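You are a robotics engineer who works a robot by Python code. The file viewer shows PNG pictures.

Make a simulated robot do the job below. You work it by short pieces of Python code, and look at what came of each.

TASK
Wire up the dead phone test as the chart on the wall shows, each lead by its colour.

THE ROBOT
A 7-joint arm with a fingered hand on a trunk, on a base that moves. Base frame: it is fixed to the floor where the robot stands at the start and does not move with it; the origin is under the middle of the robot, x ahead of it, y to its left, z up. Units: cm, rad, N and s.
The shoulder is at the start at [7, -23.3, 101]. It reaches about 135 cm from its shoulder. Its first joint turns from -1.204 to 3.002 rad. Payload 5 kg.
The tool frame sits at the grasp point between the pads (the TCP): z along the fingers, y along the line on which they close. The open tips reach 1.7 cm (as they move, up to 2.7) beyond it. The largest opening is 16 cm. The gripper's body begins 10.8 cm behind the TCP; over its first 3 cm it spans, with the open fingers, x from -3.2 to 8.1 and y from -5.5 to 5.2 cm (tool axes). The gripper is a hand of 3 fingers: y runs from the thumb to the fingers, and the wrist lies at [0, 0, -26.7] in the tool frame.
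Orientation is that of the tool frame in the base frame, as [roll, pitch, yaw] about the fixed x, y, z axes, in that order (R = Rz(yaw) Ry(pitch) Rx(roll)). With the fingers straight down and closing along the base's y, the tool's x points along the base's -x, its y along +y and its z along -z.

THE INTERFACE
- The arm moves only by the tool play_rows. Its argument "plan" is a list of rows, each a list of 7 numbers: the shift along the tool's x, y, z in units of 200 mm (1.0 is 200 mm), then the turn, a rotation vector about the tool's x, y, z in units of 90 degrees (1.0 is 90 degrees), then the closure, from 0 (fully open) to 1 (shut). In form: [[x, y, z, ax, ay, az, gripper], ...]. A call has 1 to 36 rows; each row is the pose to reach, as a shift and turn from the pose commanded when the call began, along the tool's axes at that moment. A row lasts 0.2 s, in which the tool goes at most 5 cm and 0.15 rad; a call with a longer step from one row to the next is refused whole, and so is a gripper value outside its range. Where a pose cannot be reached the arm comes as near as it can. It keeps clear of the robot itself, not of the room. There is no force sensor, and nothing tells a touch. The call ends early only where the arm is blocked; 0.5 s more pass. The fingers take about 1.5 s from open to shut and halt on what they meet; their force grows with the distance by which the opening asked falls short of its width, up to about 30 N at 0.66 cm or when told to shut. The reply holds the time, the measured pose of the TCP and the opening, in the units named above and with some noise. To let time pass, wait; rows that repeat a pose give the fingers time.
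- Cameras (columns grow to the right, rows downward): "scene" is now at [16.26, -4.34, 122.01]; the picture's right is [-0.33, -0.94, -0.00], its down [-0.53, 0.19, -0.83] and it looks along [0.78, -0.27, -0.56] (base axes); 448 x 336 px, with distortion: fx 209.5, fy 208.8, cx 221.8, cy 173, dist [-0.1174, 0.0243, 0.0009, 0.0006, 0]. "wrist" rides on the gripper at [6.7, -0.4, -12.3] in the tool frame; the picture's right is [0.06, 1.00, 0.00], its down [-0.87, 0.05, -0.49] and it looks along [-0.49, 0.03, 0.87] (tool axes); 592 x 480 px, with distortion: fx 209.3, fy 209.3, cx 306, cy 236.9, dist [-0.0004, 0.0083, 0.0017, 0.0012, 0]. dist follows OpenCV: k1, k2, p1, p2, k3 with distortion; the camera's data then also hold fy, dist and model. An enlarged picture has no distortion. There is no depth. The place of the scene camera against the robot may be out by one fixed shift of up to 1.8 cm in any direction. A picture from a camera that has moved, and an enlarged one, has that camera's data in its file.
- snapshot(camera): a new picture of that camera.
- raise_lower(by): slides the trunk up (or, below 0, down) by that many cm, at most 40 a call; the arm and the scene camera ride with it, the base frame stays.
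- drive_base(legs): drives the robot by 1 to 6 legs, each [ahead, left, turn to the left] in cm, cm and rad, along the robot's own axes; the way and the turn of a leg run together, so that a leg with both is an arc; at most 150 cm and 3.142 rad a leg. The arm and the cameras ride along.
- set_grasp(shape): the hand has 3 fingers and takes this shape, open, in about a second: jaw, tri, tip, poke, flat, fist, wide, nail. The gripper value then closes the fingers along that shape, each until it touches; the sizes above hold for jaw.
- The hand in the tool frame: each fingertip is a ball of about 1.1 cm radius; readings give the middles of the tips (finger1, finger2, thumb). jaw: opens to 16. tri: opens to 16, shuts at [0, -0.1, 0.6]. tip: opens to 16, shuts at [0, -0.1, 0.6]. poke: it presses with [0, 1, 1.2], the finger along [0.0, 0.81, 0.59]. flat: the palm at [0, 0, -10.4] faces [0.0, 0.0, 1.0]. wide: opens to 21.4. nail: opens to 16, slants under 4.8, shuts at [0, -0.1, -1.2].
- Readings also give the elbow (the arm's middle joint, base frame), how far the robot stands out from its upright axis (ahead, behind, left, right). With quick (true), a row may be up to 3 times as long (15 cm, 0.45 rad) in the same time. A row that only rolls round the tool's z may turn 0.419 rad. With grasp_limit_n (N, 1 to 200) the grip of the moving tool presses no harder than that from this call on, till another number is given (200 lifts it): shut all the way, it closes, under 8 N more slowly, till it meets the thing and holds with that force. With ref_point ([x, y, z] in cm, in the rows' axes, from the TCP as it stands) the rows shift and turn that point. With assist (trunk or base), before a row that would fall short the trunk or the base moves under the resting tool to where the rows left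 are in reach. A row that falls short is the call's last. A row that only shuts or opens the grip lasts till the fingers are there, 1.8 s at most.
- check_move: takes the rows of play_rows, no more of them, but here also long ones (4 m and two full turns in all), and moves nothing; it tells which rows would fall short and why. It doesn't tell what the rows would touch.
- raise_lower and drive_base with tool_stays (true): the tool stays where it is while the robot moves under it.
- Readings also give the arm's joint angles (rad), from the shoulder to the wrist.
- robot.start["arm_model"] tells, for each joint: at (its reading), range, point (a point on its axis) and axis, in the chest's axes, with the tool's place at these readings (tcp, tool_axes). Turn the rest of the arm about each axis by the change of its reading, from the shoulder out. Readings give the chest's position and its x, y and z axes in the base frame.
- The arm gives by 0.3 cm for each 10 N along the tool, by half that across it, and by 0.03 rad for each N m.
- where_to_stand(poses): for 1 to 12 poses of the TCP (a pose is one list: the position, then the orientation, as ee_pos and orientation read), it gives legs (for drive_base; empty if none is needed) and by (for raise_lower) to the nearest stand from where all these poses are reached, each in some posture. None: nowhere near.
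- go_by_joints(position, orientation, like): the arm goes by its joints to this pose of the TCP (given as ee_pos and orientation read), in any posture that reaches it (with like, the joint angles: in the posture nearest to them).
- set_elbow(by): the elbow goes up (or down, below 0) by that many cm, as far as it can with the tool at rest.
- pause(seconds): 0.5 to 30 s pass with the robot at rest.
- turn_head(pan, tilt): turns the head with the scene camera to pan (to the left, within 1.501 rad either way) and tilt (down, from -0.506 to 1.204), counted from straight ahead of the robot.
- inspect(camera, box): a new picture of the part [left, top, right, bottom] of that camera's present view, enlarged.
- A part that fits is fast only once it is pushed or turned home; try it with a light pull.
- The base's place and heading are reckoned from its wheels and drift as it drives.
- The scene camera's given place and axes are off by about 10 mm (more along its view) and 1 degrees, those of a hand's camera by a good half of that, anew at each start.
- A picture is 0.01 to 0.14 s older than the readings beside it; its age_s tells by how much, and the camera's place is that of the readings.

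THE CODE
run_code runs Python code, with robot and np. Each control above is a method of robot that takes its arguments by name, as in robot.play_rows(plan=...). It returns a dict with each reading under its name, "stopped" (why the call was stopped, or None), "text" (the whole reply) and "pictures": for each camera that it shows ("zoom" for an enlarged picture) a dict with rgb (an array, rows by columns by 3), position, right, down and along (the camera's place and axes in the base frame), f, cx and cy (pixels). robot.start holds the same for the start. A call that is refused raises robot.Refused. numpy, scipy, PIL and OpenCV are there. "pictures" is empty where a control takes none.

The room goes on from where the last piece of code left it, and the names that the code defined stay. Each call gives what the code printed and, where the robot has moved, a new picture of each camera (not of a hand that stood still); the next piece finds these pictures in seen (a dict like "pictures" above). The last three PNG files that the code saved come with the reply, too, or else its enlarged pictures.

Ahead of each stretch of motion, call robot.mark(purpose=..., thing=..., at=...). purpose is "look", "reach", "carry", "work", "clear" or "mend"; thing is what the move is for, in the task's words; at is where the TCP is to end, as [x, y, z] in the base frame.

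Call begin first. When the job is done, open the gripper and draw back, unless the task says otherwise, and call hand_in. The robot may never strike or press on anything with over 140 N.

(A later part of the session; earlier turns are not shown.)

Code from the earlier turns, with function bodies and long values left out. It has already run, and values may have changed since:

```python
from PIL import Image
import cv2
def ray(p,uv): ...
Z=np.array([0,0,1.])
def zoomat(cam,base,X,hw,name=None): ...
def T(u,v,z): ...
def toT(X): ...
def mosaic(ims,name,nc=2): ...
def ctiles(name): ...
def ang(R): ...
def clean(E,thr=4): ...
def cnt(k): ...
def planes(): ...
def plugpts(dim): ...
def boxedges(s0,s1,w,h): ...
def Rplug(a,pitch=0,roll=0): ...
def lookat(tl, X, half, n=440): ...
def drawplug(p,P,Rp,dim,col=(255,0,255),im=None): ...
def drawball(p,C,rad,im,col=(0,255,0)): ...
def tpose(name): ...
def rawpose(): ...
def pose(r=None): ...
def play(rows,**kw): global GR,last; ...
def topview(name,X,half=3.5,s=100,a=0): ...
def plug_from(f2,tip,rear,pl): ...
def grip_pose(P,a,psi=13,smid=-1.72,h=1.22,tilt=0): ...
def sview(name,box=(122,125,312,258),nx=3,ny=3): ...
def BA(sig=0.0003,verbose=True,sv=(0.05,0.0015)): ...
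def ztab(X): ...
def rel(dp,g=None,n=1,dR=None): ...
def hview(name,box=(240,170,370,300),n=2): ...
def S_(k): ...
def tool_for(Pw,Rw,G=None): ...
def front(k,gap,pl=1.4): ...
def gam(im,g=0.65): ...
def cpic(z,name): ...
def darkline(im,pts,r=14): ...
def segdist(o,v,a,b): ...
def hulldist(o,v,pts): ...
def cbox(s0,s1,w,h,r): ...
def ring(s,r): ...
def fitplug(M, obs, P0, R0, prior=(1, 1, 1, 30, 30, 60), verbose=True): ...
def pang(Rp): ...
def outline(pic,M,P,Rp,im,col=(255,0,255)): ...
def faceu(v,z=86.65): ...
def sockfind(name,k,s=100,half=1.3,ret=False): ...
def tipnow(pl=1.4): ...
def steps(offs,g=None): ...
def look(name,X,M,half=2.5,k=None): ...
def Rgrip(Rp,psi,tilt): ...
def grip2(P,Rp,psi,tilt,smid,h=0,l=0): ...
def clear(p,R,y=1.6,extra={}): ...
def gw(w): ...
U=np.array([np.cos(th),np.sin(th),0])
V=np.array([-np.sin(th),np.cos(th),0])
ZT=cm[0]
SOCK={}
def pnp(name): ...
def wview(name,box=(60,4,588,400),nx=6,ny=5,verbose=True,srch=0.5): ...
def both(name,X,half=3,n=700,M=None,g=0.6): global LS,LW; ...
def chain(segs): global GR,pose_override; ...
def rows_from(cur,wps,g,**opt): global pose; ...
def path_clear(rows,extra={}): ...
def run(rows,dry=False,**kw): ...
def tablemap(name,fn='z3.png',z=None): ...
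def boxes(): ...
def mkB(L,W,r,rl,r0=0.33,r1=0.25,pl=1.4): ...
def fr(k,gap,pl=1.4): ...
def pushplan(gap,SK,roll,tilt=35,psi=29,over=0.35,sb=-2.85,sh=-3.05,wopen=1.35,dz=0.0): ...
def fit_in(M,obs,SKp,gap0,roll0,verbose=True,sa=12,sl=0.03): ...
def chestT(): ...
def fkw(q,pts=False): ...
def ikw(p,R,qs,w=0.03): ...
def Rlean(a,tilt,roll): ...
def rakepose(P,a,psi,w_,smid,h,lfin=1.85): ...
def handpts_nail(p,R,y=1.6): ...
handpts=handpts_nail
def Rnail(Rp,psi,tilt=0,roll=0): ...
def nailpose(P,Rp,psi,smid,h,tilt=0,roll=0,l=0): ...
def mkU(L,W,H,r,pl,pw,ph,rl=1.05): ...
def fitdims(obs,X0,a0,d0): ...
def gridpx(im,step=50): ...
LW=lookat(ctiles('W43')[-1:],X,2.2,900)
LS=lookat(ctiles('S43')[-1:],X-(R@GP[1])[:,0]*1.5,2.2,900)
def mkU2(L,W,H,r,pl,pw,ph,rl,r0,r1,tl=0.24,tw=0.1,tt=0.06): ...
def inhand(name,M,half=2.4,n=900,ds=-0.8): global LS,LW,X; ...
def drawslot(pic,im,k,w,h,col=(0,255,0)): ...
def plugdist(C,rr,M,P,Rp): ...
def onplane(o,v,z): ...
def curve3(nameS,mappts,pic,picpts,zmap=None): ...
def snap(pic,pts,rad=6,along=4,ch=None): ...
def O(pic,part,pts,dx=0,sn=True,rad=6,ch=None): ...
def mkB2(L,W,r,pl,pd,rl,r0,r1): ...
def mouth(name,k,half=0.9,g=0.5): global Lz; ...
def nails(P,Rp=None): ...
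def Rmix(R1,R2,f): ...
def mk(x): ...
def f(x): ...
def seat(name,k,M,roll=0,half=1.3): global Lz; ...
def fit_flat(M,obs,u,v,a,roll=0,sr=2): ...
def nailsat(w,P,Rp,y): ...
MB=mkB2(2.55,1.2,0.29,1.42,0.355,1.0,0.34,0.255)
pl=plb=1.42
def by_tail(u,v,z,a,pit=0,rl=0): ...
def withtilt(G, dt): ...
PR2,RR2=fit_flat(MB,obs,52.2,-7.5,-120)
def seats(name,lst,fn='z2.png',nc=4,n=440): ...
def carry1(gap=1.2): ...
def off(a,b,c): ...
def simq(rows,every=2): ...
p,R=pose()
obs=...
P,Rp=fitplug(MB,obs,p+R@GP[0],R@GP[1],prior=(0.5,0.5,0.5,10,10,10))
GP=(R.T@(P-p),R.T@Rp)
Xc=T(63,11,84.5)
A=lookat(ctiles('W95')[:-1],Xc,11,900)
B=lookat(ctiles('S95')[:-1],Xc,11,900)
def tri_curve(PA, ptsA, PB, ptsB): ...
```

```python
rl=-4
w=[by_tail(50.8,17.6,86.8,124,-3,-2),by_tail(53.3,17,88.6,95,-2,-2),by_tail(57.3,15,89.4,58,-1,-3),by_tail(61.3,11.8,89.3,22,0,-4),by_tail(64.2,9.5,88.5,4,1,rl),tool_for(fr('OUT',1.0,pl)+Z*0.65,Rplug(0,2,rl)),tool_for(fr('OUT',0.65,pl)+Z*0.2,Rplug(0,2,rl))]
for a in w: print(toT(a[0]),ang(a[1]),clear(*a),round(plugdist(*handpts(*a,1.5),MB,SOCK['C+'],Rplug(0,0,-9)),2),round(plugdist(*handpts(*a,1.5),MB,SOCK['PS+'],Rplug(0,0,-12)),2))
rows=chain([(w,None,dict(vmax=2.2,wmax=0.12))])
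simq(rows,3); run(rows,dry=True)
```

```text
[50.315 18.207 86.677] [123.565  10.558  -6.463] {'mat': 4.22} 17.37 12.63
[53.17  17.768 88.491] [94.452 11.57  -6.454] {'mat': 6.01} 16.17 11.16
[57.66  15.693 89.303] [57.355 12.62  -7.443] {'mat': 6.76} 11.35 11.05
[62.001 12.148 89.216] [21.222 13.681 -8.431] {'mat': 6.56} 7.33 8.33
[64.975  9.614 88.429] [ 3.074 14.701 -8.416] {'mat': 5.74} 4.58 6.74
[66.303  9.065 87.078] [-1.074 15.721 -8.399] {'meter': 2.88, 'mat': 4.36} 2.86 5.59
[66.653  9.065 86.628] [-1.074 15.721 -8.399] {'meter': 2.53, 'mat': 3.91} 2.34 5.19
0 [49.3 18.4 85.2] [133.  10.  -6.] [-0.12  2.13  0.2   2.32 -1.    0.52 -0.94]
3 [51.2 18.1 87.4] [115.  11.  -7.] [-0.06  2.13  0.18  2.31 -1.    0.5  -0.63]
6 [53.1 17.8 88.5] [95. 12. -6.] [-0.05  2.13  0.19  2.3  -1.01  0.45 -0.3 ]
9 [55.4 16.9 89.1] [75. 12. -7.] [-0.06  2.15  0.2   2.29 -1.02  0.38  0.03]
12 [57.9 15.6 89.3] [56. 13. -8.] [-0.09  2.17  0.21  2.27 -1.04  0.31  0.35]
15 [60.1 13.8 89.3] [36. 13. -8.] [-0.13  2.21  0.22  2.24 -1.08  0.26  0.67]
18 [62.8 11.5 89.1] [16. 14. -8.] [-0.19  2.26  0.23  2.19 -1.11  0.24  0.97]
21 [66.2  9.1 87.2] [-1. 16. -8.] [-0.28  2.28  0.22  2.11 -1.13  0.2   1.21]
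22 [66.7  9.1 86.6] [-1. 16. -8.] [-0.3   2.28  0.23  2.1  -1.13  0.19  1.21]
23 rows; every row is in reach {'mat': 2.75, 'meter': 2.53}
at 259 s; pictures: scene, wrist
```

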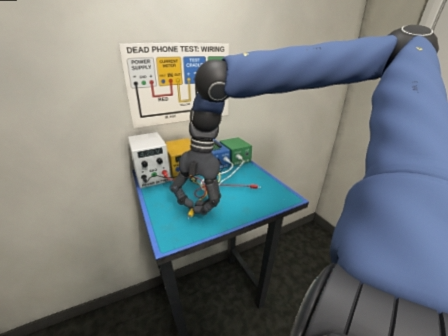

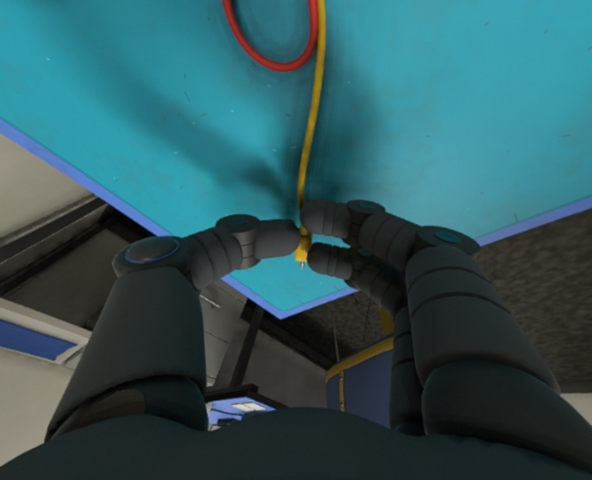

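```python
robot.mark(purpose='carry',thing='yellow lead to meter OUT',at=[float(x) for x in w[-1][0]])
run(rows)
inhand('99',MB,half=2.6,ds=0.2); mouth('99','OUT',half=1.0); tablemap('S99')
```

```text
23 rows; every row is in reach {'mat': 2.75, 'meter': 2.53}
t 263.8 TCP [66.703  9.208 86.5  ] a,tilt,roll [-0.753 15.604 -8.099] w 0.0 stop None
  tips [[1.59, 0.55, -1.11], [-1.54, 1.23, -1.06], [0.02, -1.32, -1.25]] q [-0.304, 2.239, 0.279, 2.108, -1.18, 0.176, 1.206] chest [1.62, 38.64, 102.06]
  by camera [66.8    9.223 86.465] [-0.576 15.492 -8.004]
W99 (25, np.float64(0.17)) corr [-0.064  0.089 -0.144] [ 0.07  -1.457 -0.295]
at 271 s; pictures: scene, wrist, z1.png, z2.png, z3.png
```

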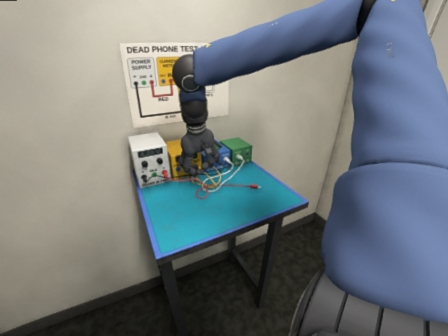

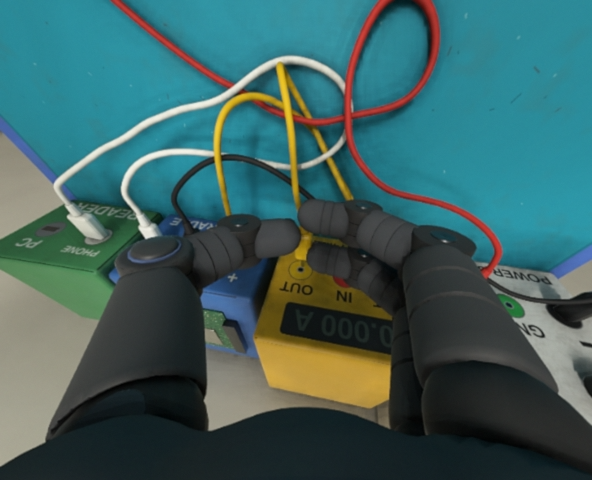

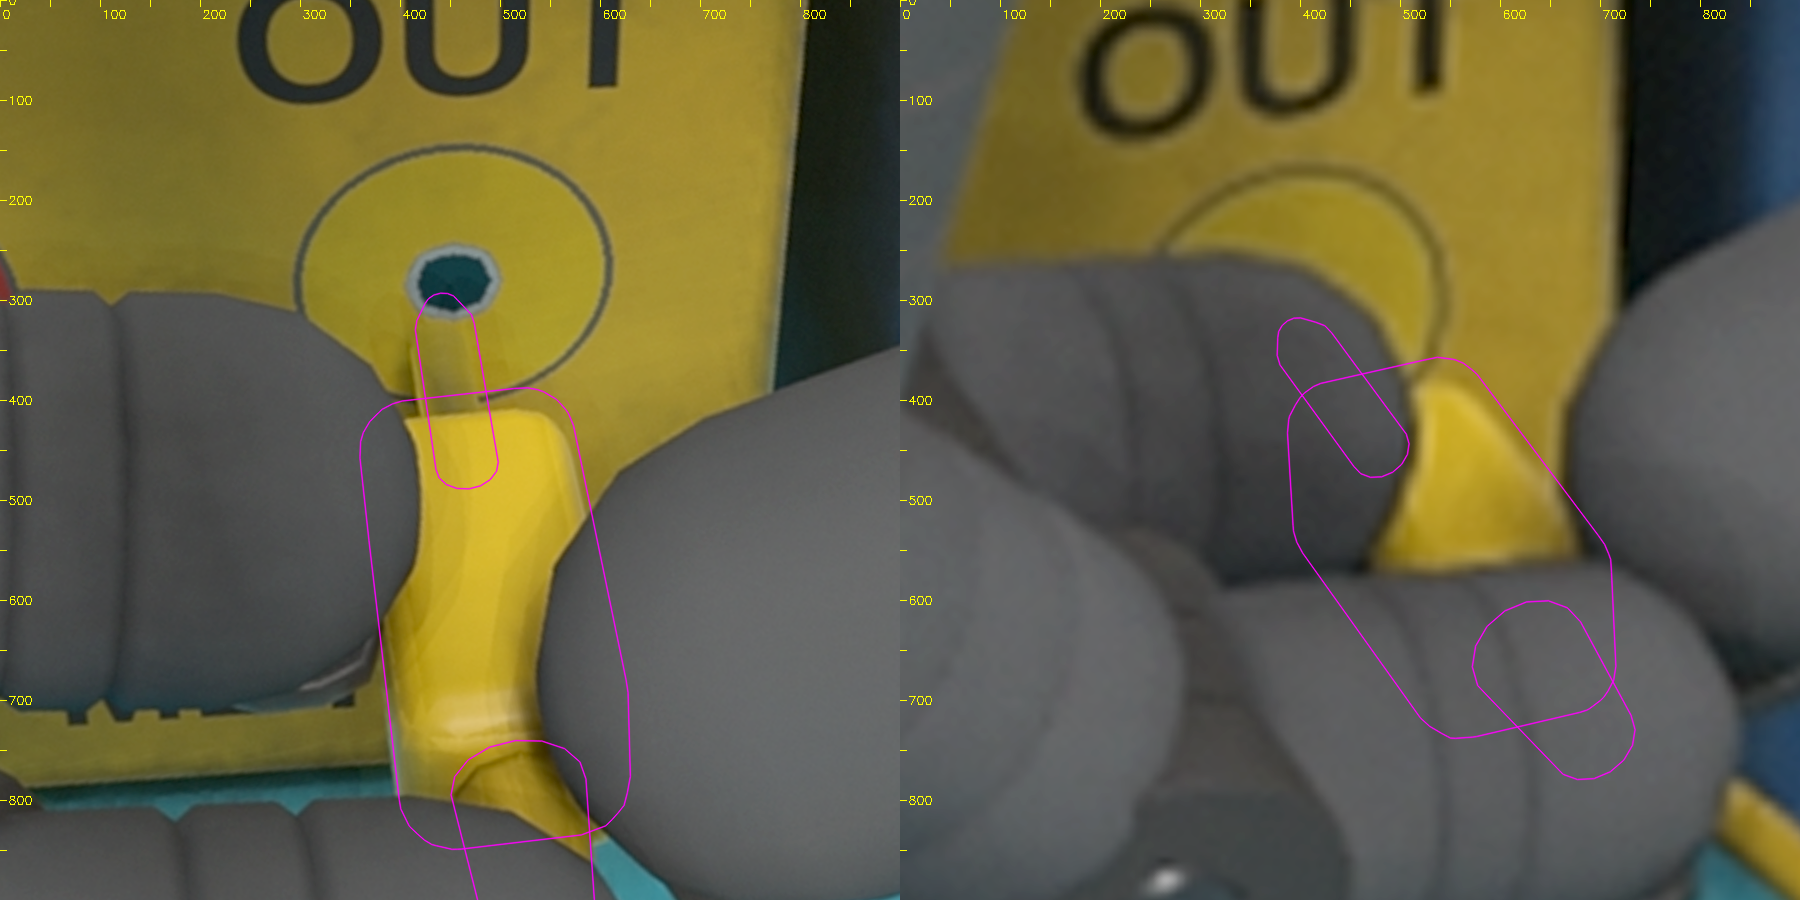

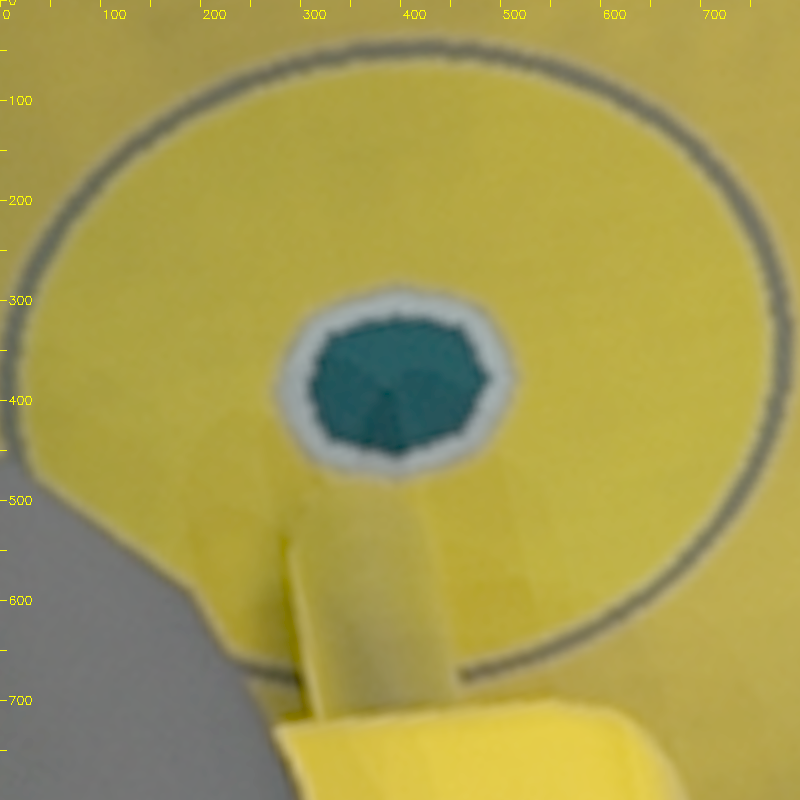

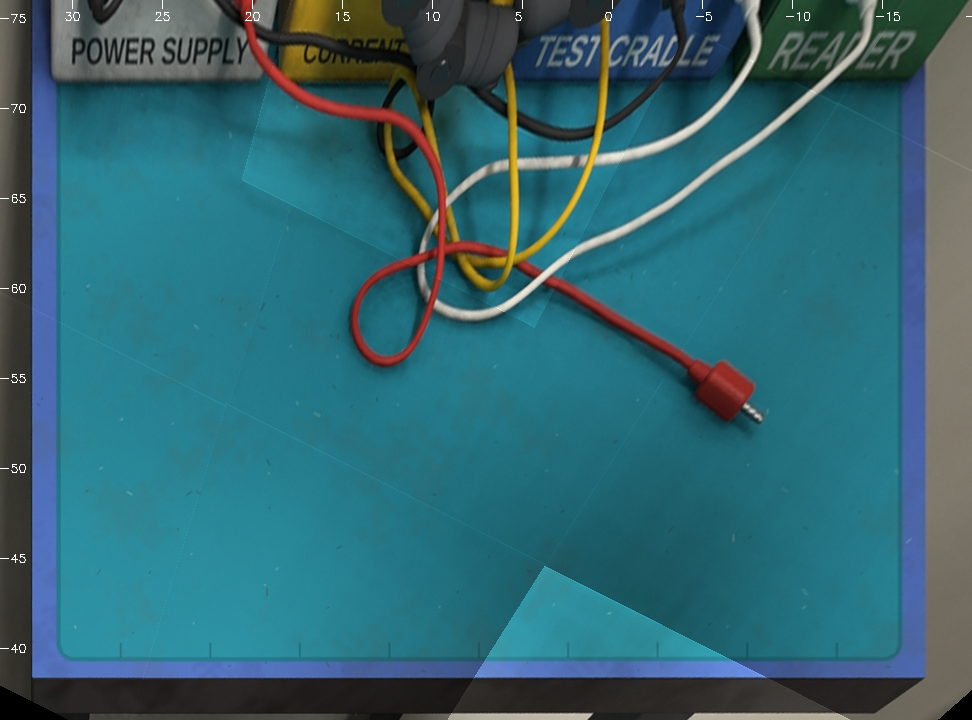

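```python
p,R=pose()
obs=[O(LW,'body',[(418,418),(470,413),(520,409),(550,417),(568,450),(584,512),(383,640),(390,720),(397,785)],ch=0),
     O(LW,'pin',[(411,350),(418,400),(479,398),(470,345),(437,318)],sn=False),
     O(LS,'body',[(1440,380),(1468,392),(1508,443),(1548,497),(1574,540)],900,ch=0)]
P,Rp=fitplug(MB,obs,p+R@GP[0],R@GP[1],prior=(0.12,0.3,0.3,4,6,4))
mosaic([gridpx(outline(l,MB,P,Rp,gam(l['rgb'],0.7))) for l in (LW,LS)],'z1.png'); nails(P,Rp); print(toT(p+R@GP[0]),toT(SOCK['OUT']))
```

```text
res [ 0.01  0.   -0.01 -0.01 -0.04  0.03 -0.01  0.   -0.    0.    0.    0.    0.   -0.01  0.03 -0.    0.03 -0.04 -0.01]
front [69.482  9.146 86.657] tip [70.901  9.165 86.705] a,pitch,roll [ 0.752  1.971 -4.251] sig [0.038 0.022 0.031] [0.332 0.86  2.271]
rear ball [-4.51  0.68  0.75] nail front corner [-3.73 -0.19  0.02]
front ball [-1.44  1.35  1.37] nail front corner [-0.66  0.48  0.64]
thumb ball [-3.05 -1.18  1.37] nail front corner [-2.18 -0.47  0.29]
[69.524  9.124 86.802] [71.488  9.005 86.609]
at 271 s; pictures: z1.png
```

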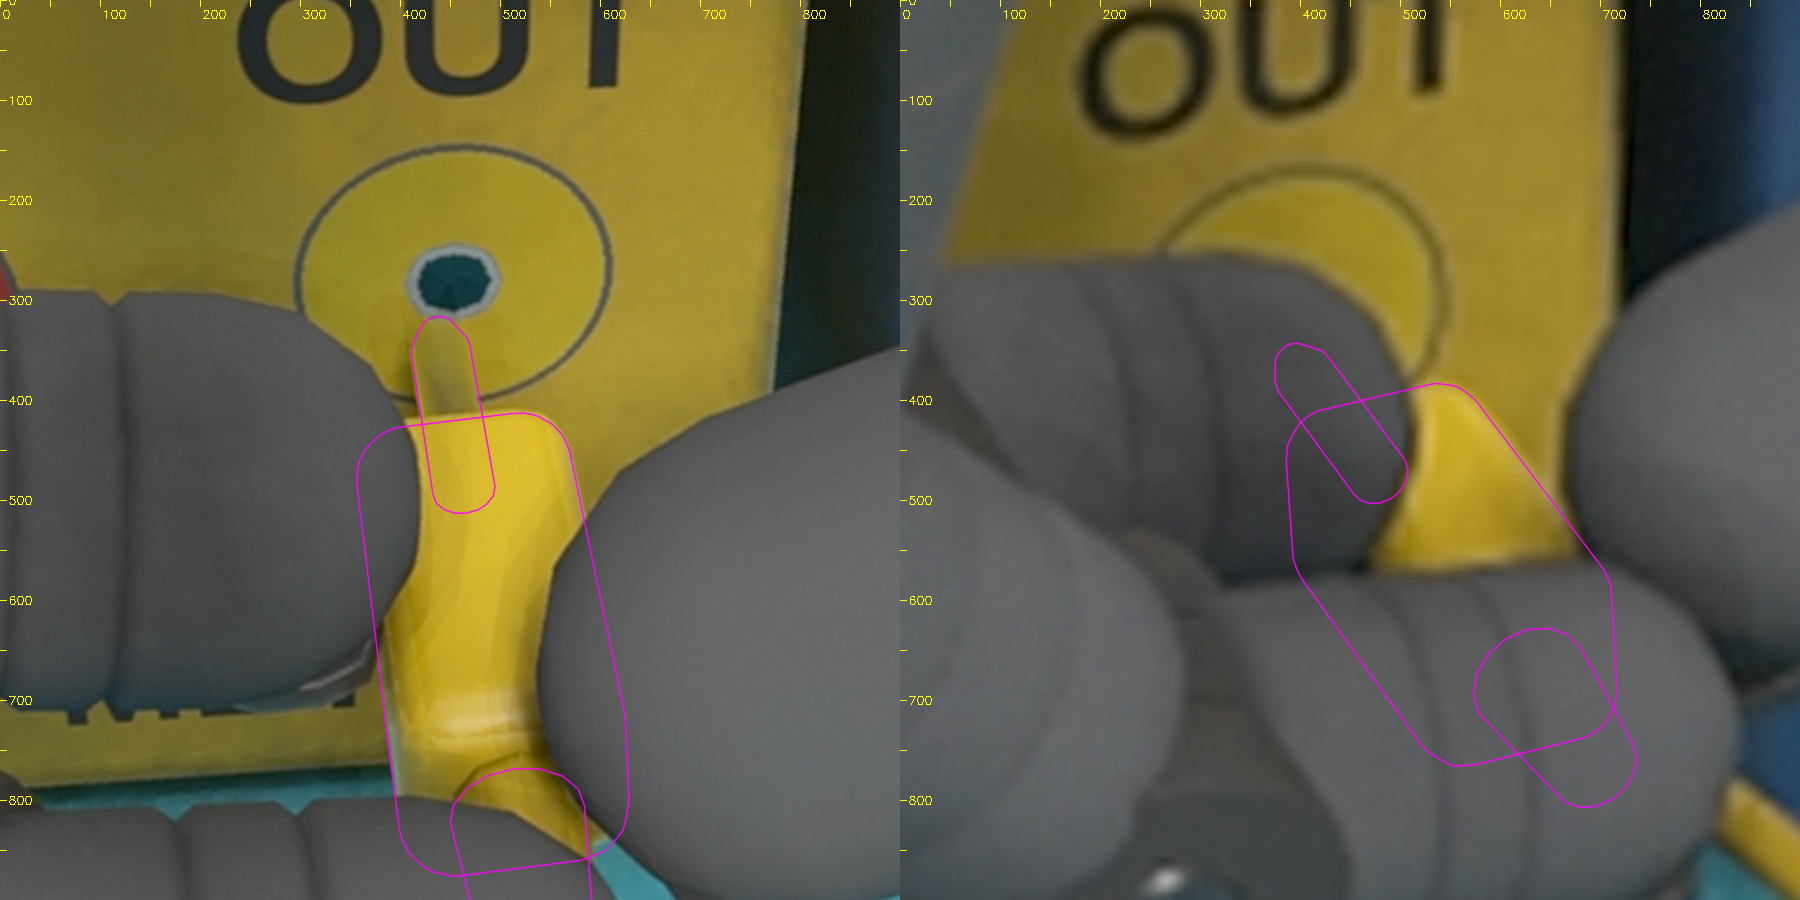

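```python
def enh(l,box,ch=2,s=3):
    a=l['rgb'][box[1]:box[3],box[0]:box[2]].astype(float); a=cv2.GaussianBlur(a,(0,0),1.5)
    out=[]
    for k in range(3):
        c=a[...,k]; lo,hi=np.percentile(c,[8,92]); out.append(np.clip((c-lo)/(hi-lo),0,1)*255)
    return cv2.resize(np.dstack(out).astype(np.uint8),None,fx=s,fy=s,interpolation=cv2.INTER_CUBIC)
Image.fromarray(gridpx(enh(LW,(380,280,520,410),s=6))).save('z2.png')
```

```text
at 271 s; pictures: z2.png
```

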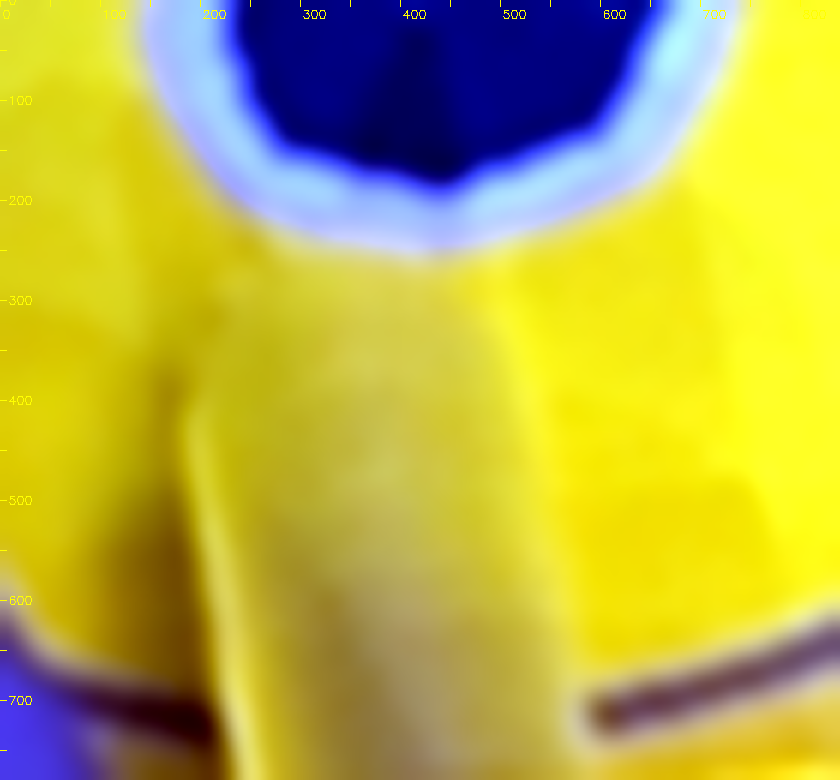

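```python
p,R=pose(); GP=(R.T@(P-p),R.T@Rp)
tg=tool_for(fr('OUT',0.28,pl),Rplug(0,0.6,-4.3))
robot.mark(purpose='carry',thing='yellow lead to meter OUT',at=[float(x) for x in tg[0]])
run(chain([([tg],None,dict(vmax=0.3,wmax=0.02))]))
inhand('100',MB,half=2.6,ds=0.2); mouth('100','OUT'); print(toT(tipnow(pl)))
```

```text
2 rows; every row is in reach {'meter': 2.06, 'mat': 4.01}
t 272.0 TCP [67.024  9.239 86.64 ] a,tilt,roll [-1.403 14.202 -8.095] w 0.0 stop None
  tips [[1.59, 0.55, -1.11], [-1.54, 1.23, -1.06], [0.02, -1.32, -1.25]] q [-0.319, 2.248, 0.283, 2.087, -1.183, 0.204, 1.208] chest [1.8, 38.66, 101.94]
  by camera [66.931  9.054 86.678] [-1.544 14.23  -8.077]
W100 (24, np.float64(0.24)) corr [0.024 0.019 0.127] [ 0.497  1.894 -0.399]
[71.204  9.023 86.601]
at 274 s; pictures: scene, wrist, z1.png, z2.png
```

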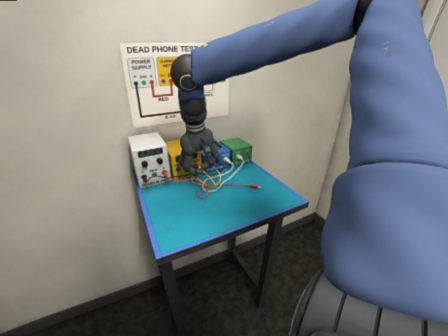

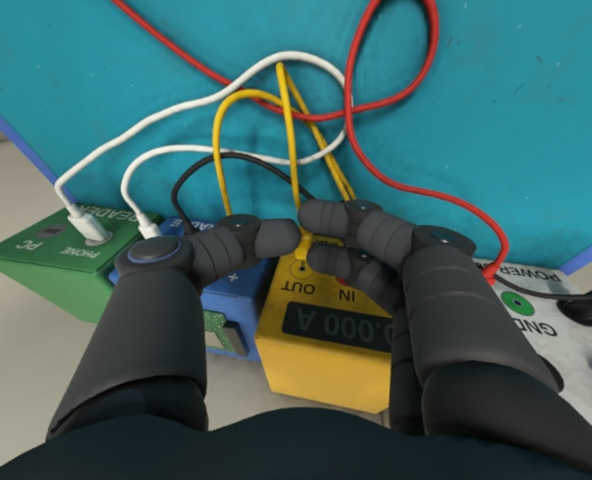

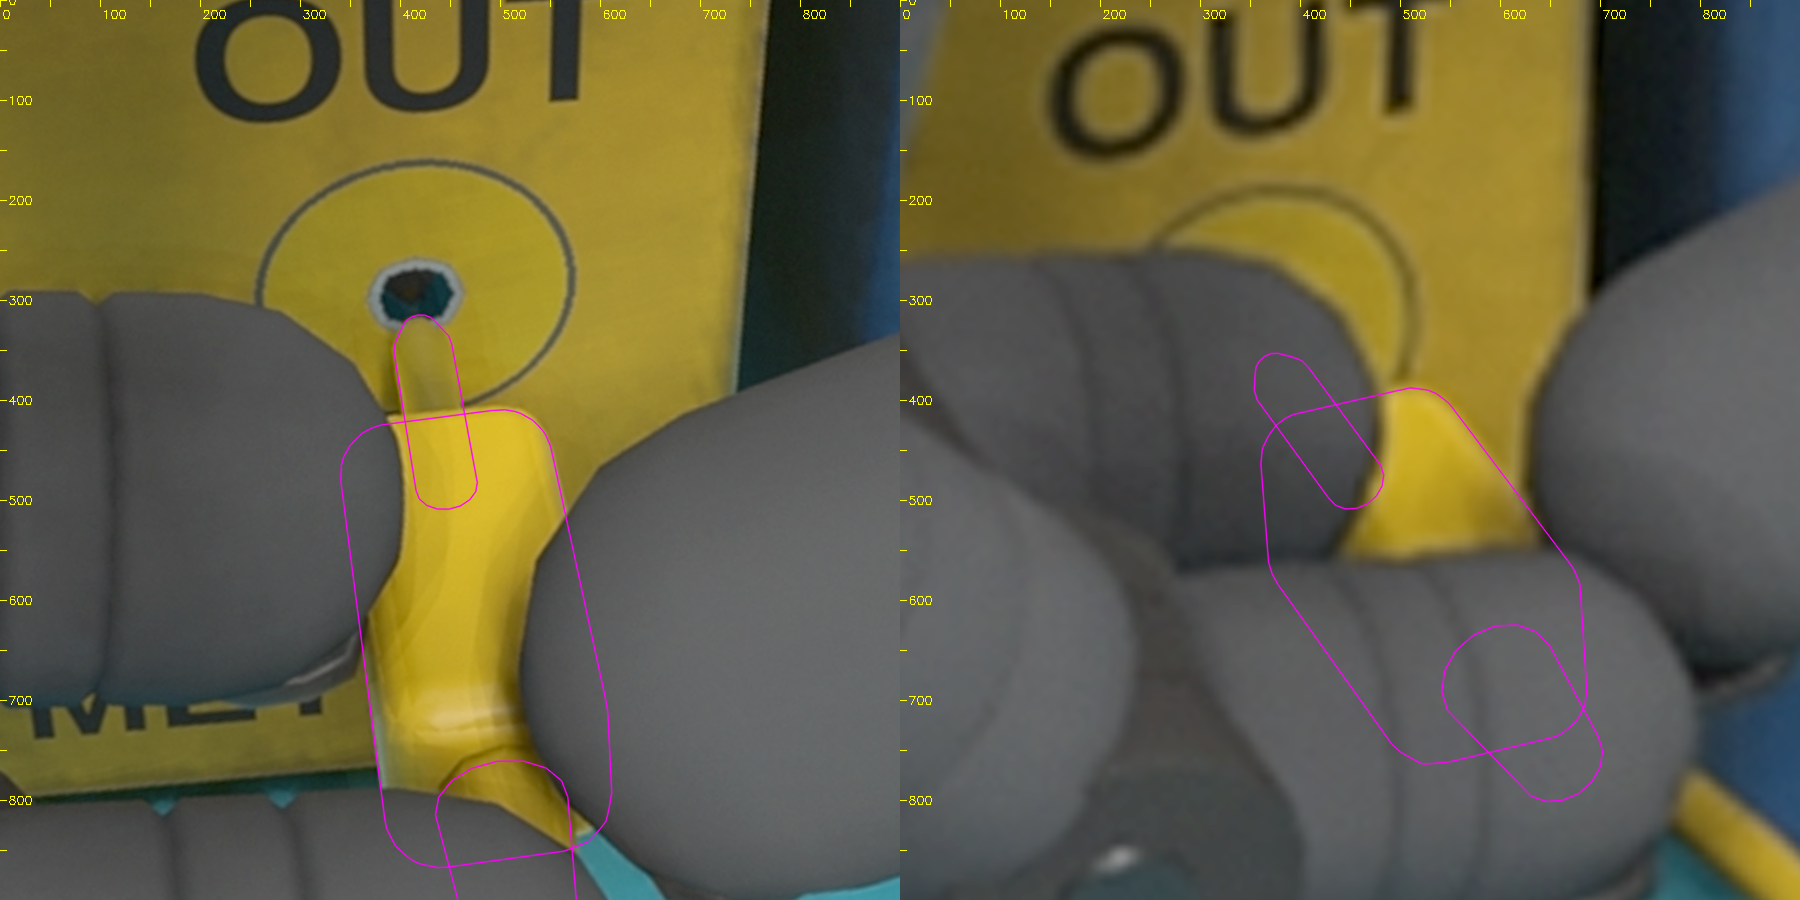

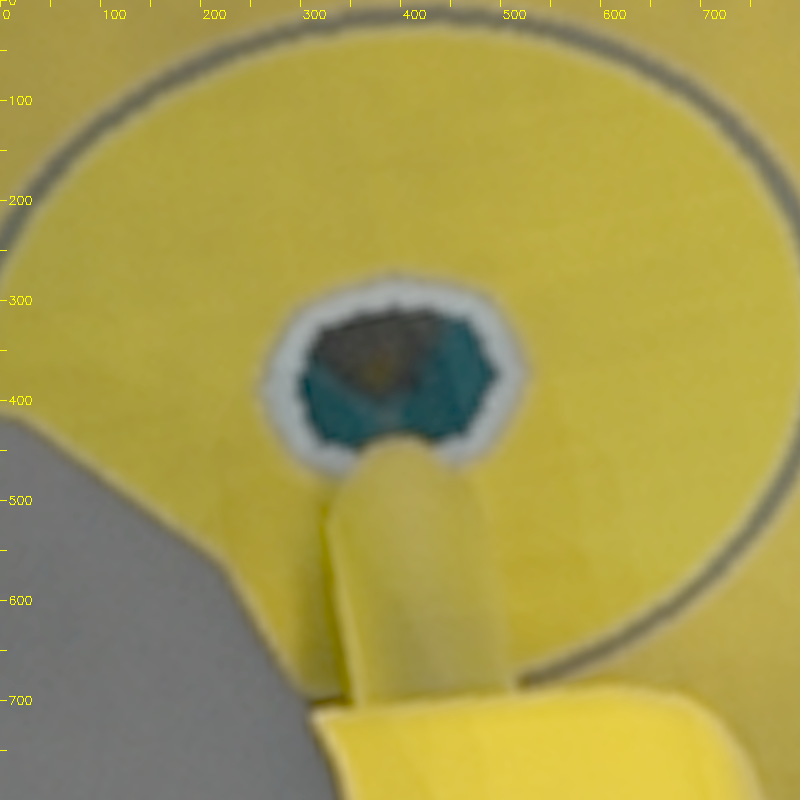

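```python
c=-V*0.015+Z*0.085
p,R=pose()
robot.mark(purpose='work',thing='yellow lead into meter OUT',at=[float(x) for x in p+U*1.65])
run(steps([c+U*.06,c+U*.32,c+U*.66]))
inhand('101',MB,half=2.6,ds=0.2); mouth('101','OUT'); print(toT(tipnow(pl)))
```

```text
3 rows; every row is in reach {'meter': 1.38, 'mat': 4.1}
t 274.9 TCP [67.576  9.179 86.66 ] a,tilt,roll [-1.391 14.311 -7.98 ] w 0.0 stop None
  tips [[1.59, 0.55, -1.11], [-1.54, 1.23, -1.06], [0.02, -1.32, -1.25]] q [-0.326, 2.251, 0.284, 2.073, -1.182, 0.208, 1.199] chest [1.64, 38.64, 101.96]
  by camera [67.581  9.04  86.624] [-1.422 14.277 -7.948]
W101 (22, np.float64(0.21)) corr [ 0.037  0.105 -0.035] [ 1.367 -1.535 -0.706]
[71.762  8.995 86.688]
at 275 s; pictures: scene, wrist, z1.png, z2.png
```

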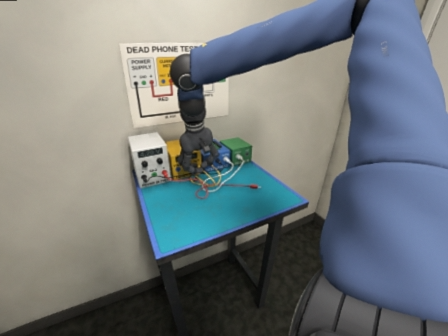

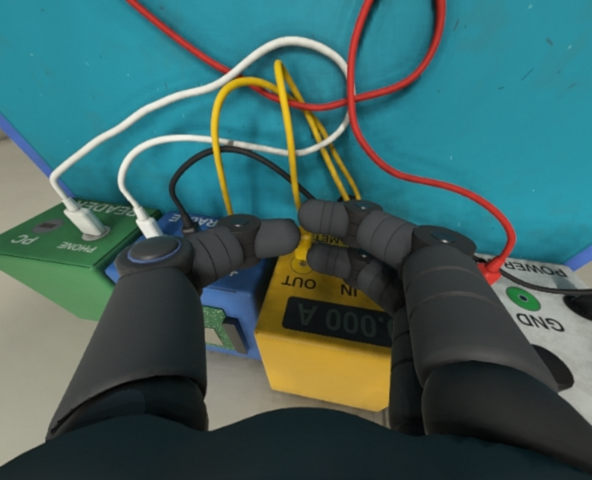

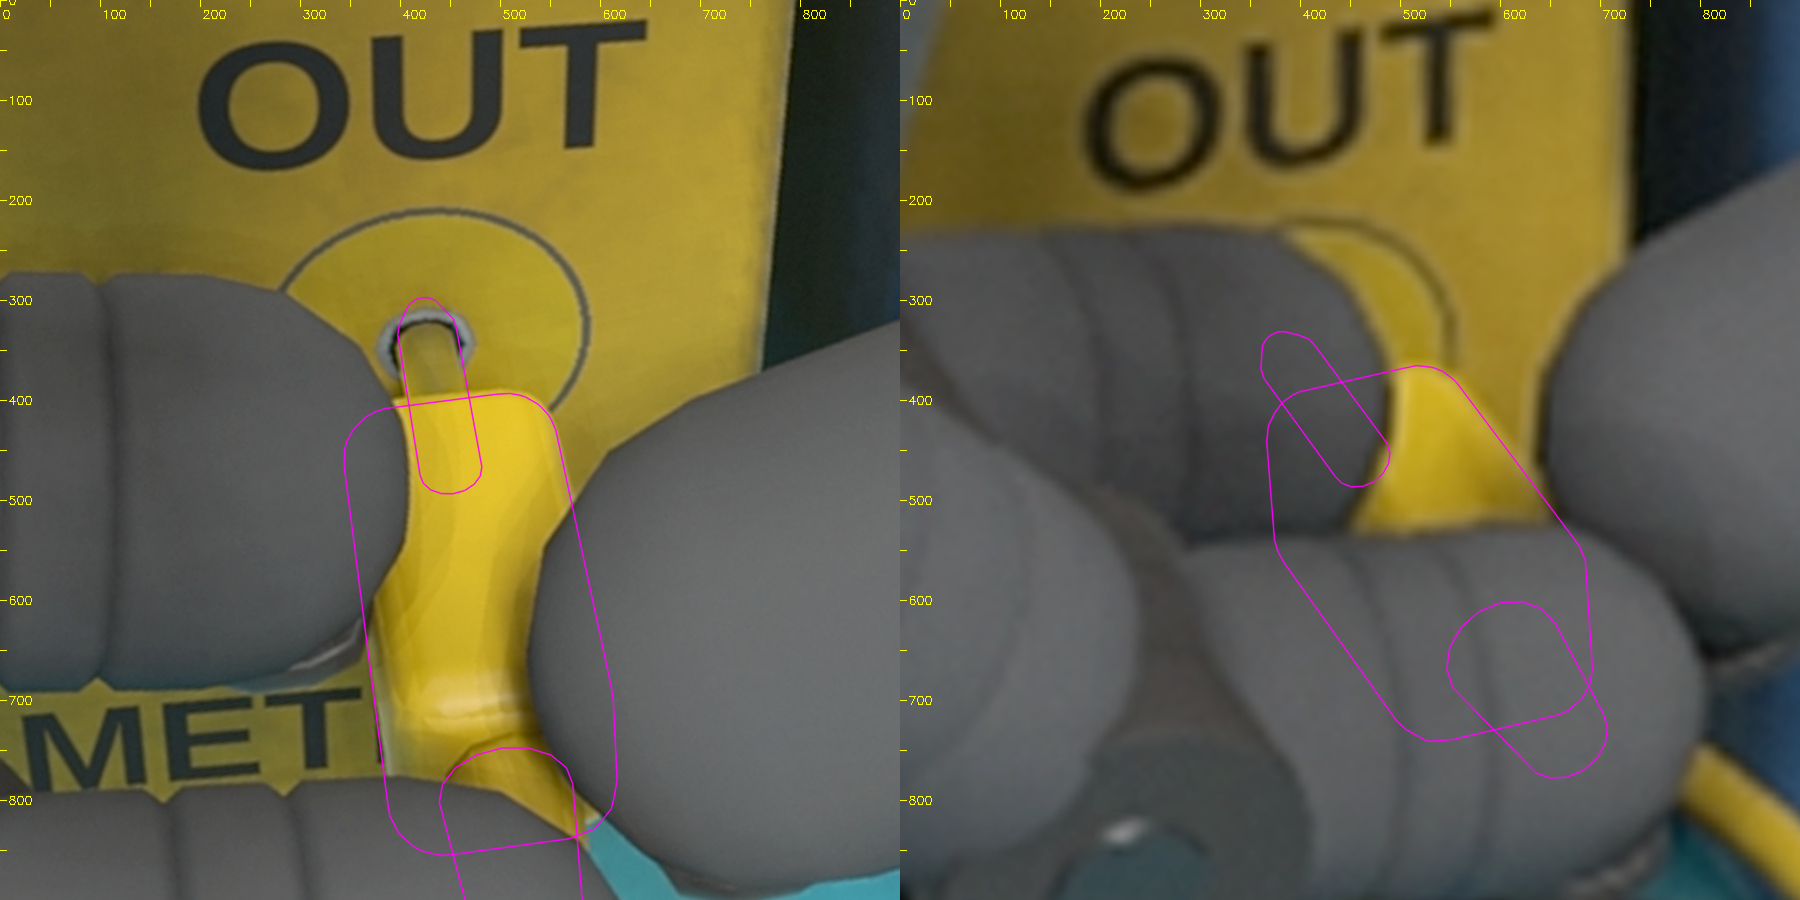

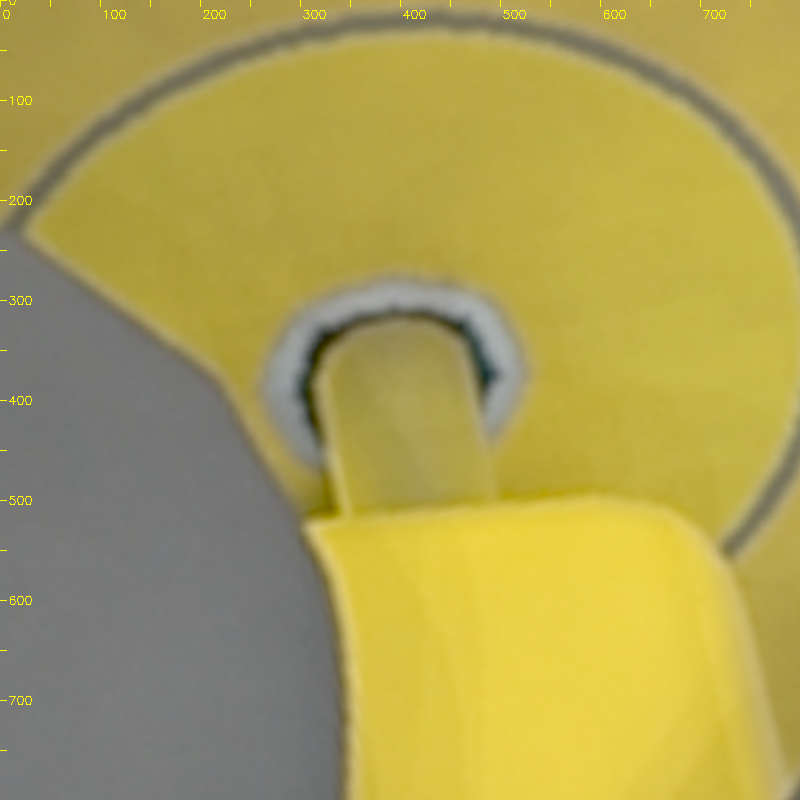

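```python
d=U+V*.03-Z*.02
run(steps([d*.35,d*.7,d*1.05,d*1.34]))
inhand('102',MB,half=2.6,ds=0.2); seat('102','OUT',MB,-3); print(toT(tipnow(0)), clear(*pose()))
```

```text
4 rows; every row is in reach {'meter': 0.15, 'cradle': 1.79, 'mat': 4.08, 'PS': 2.52}
t 276.0 TCP [68.632  9.094 86.64 ] a,tilt,roll [-1.304 14.318 -8.091] w 0.0 stop None
  tips [[1.45, 0.41, -1.16], [-1.54, 1.23, -1.06], [0.02, -1.32, -1.25]] q [-0.346, 2.26, 0.288, 2.046, -1.173, 0.213, 1.185] chest [1.59, 38.68, 101.96]
  by camera [68.766  9.171 86.825] [-1.464 14.217 -8.032]
W102 (23, np.float64(0.26)) corr [-0.085 -0.114  0.057] [ 0.09 -0.55 -0.96]
[71.449  8.993 86.686] {'PS': 2.57, 'meter': 0.37, 'cradle': 2.03, 'mat': 4.07}
at 276 s; pictures: scene, wrist, z1.png, z2.png
```

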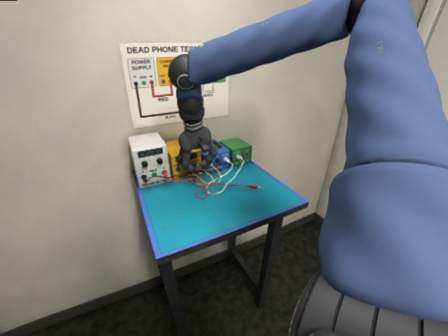

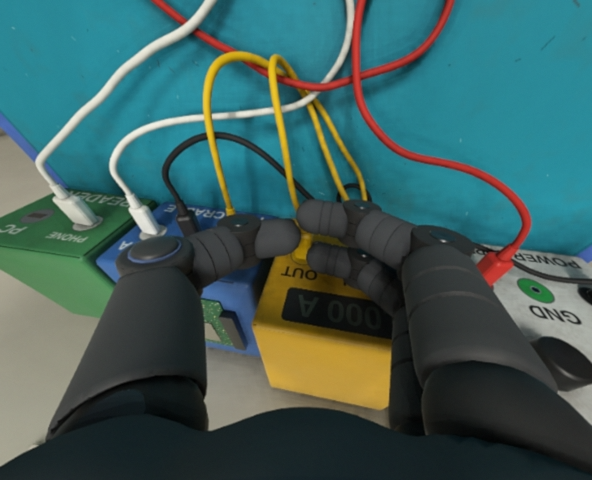

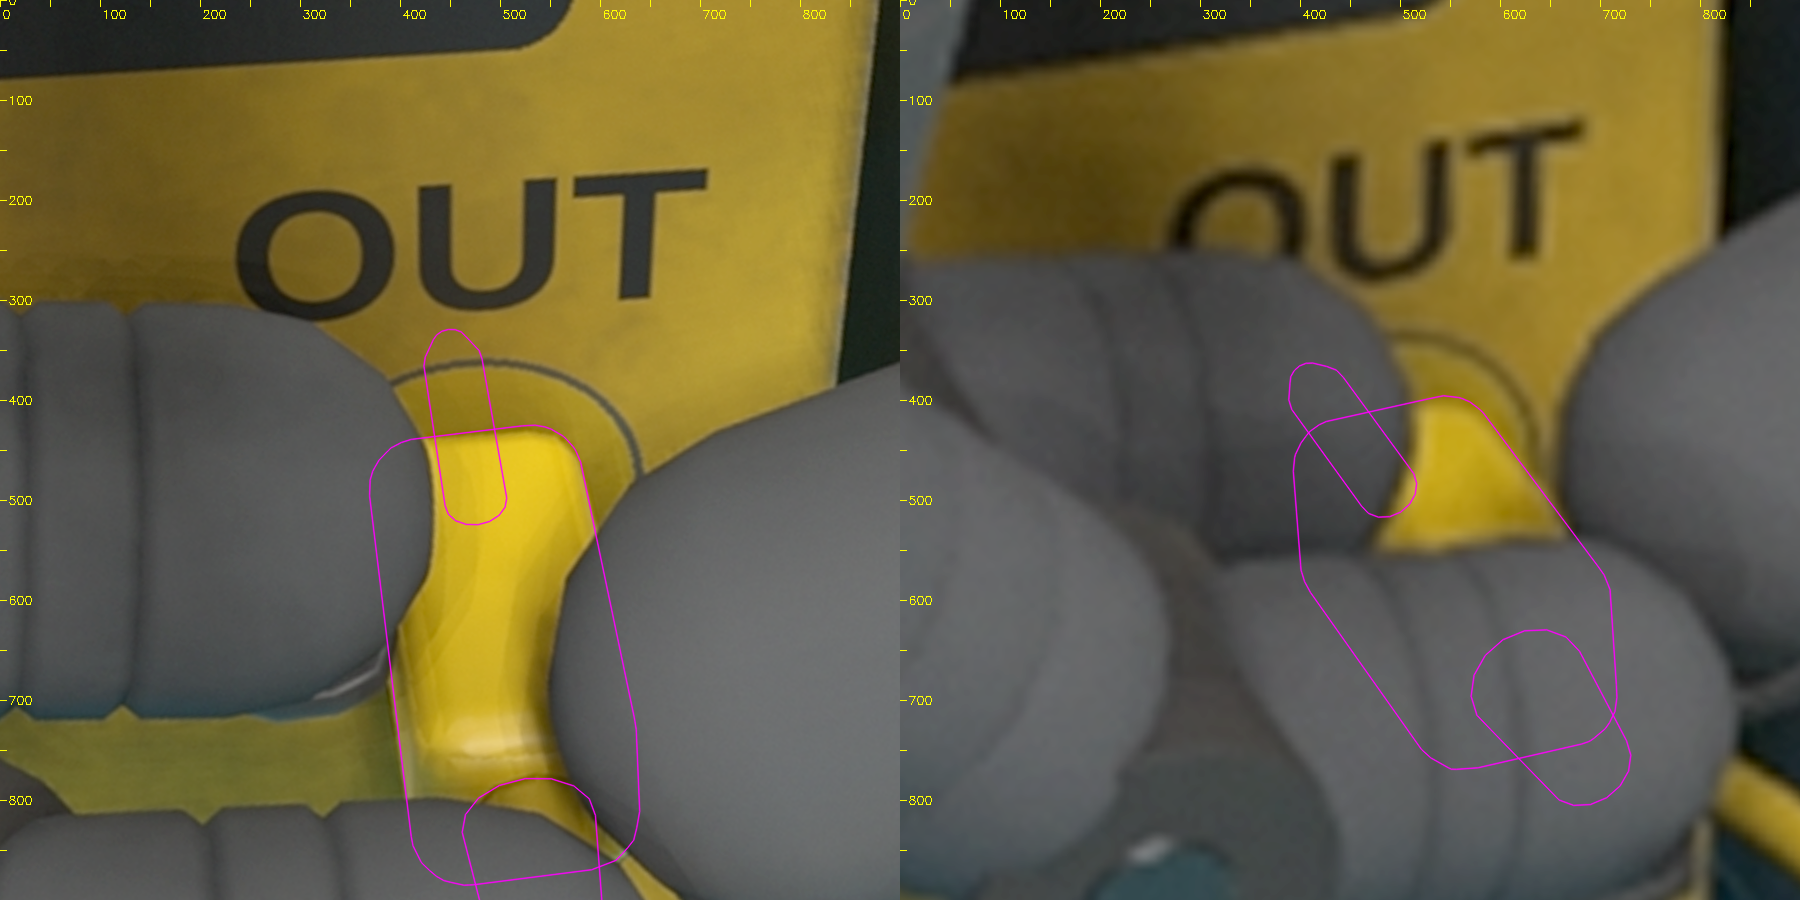

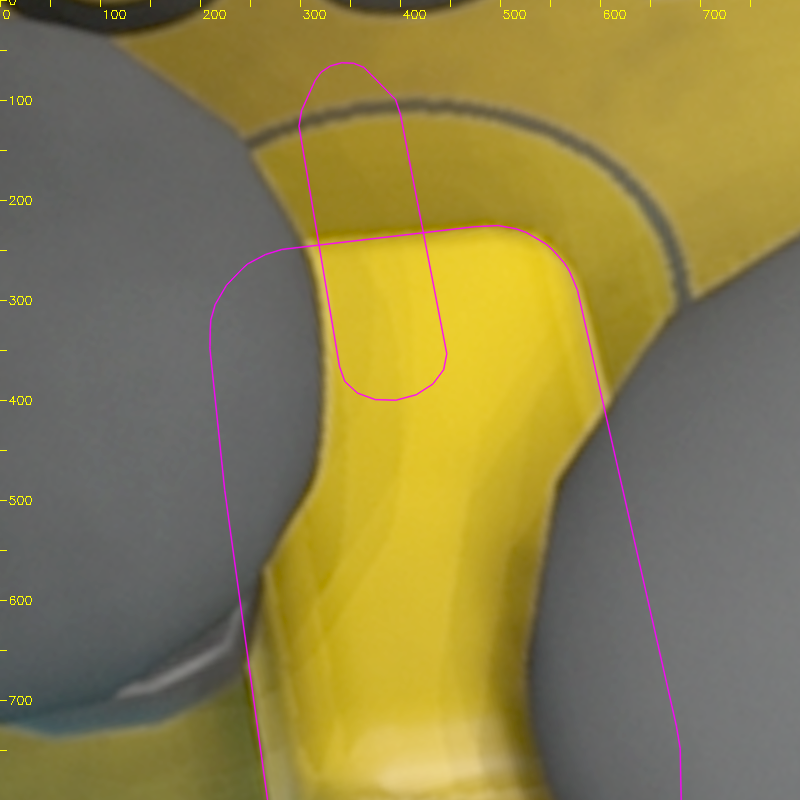

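```python
run(steps([-U*.22,-U*.44-V*.04]))
inhand('103',MB,half=2.6,ds=0.2); seat('103','OUT',MB,-3); print(toT(tipnow(0)), clear(*pose()))
S=robot.snapshot(camera='scene')['pictures']['scene']
LY=lookat([cpic(zoomat('scene',S,PR2-RR2[:,0]*1.0,25),'S103')],PR2-RR2[:,0]*1.0,3.2,900)
Image.fromarray(gridpx(outline(LY,MB,PR2,RR2,gam(LY['rgb'],0.8)))).save('z1.png'); tablemap('S103')
```

```text
2 rows; every row is in reach {'PS': 2.83, 'meter': 0.6, 'cradle': 2.24, 'mat': 4.11}
t 276.9 TCP [68.623  9.09  86.62 ] a,tilt,roll [-1.343 14.481 -7.918] w 0.0 stop None
  tips [[1.45, 0.41, -1.16], [-1.54, 1.23, -1.06], [-0.01, -1.43, -1.1]] q [-0.34, 2.257, 0.286, 2.049, -1.173, 0.209, 1.187] chest [1.83, 38.75, 101.98]
  by camera [68.717  9.094 86.81 ] [-1.471 14.431 -8.045]
W103 (22, np.float64(0.3)) corr [-0.027 -0.058  0.075] [ 1.53   0.817 -0.377]
[71.435  8.997 86.676] {'PS': 2.59, 'meter': 0.39, 'cradle': 2.04, 'mat': 4.06}
at 277 s; pictures: scene, wrist, z2.png, z1.png, z3.png
```

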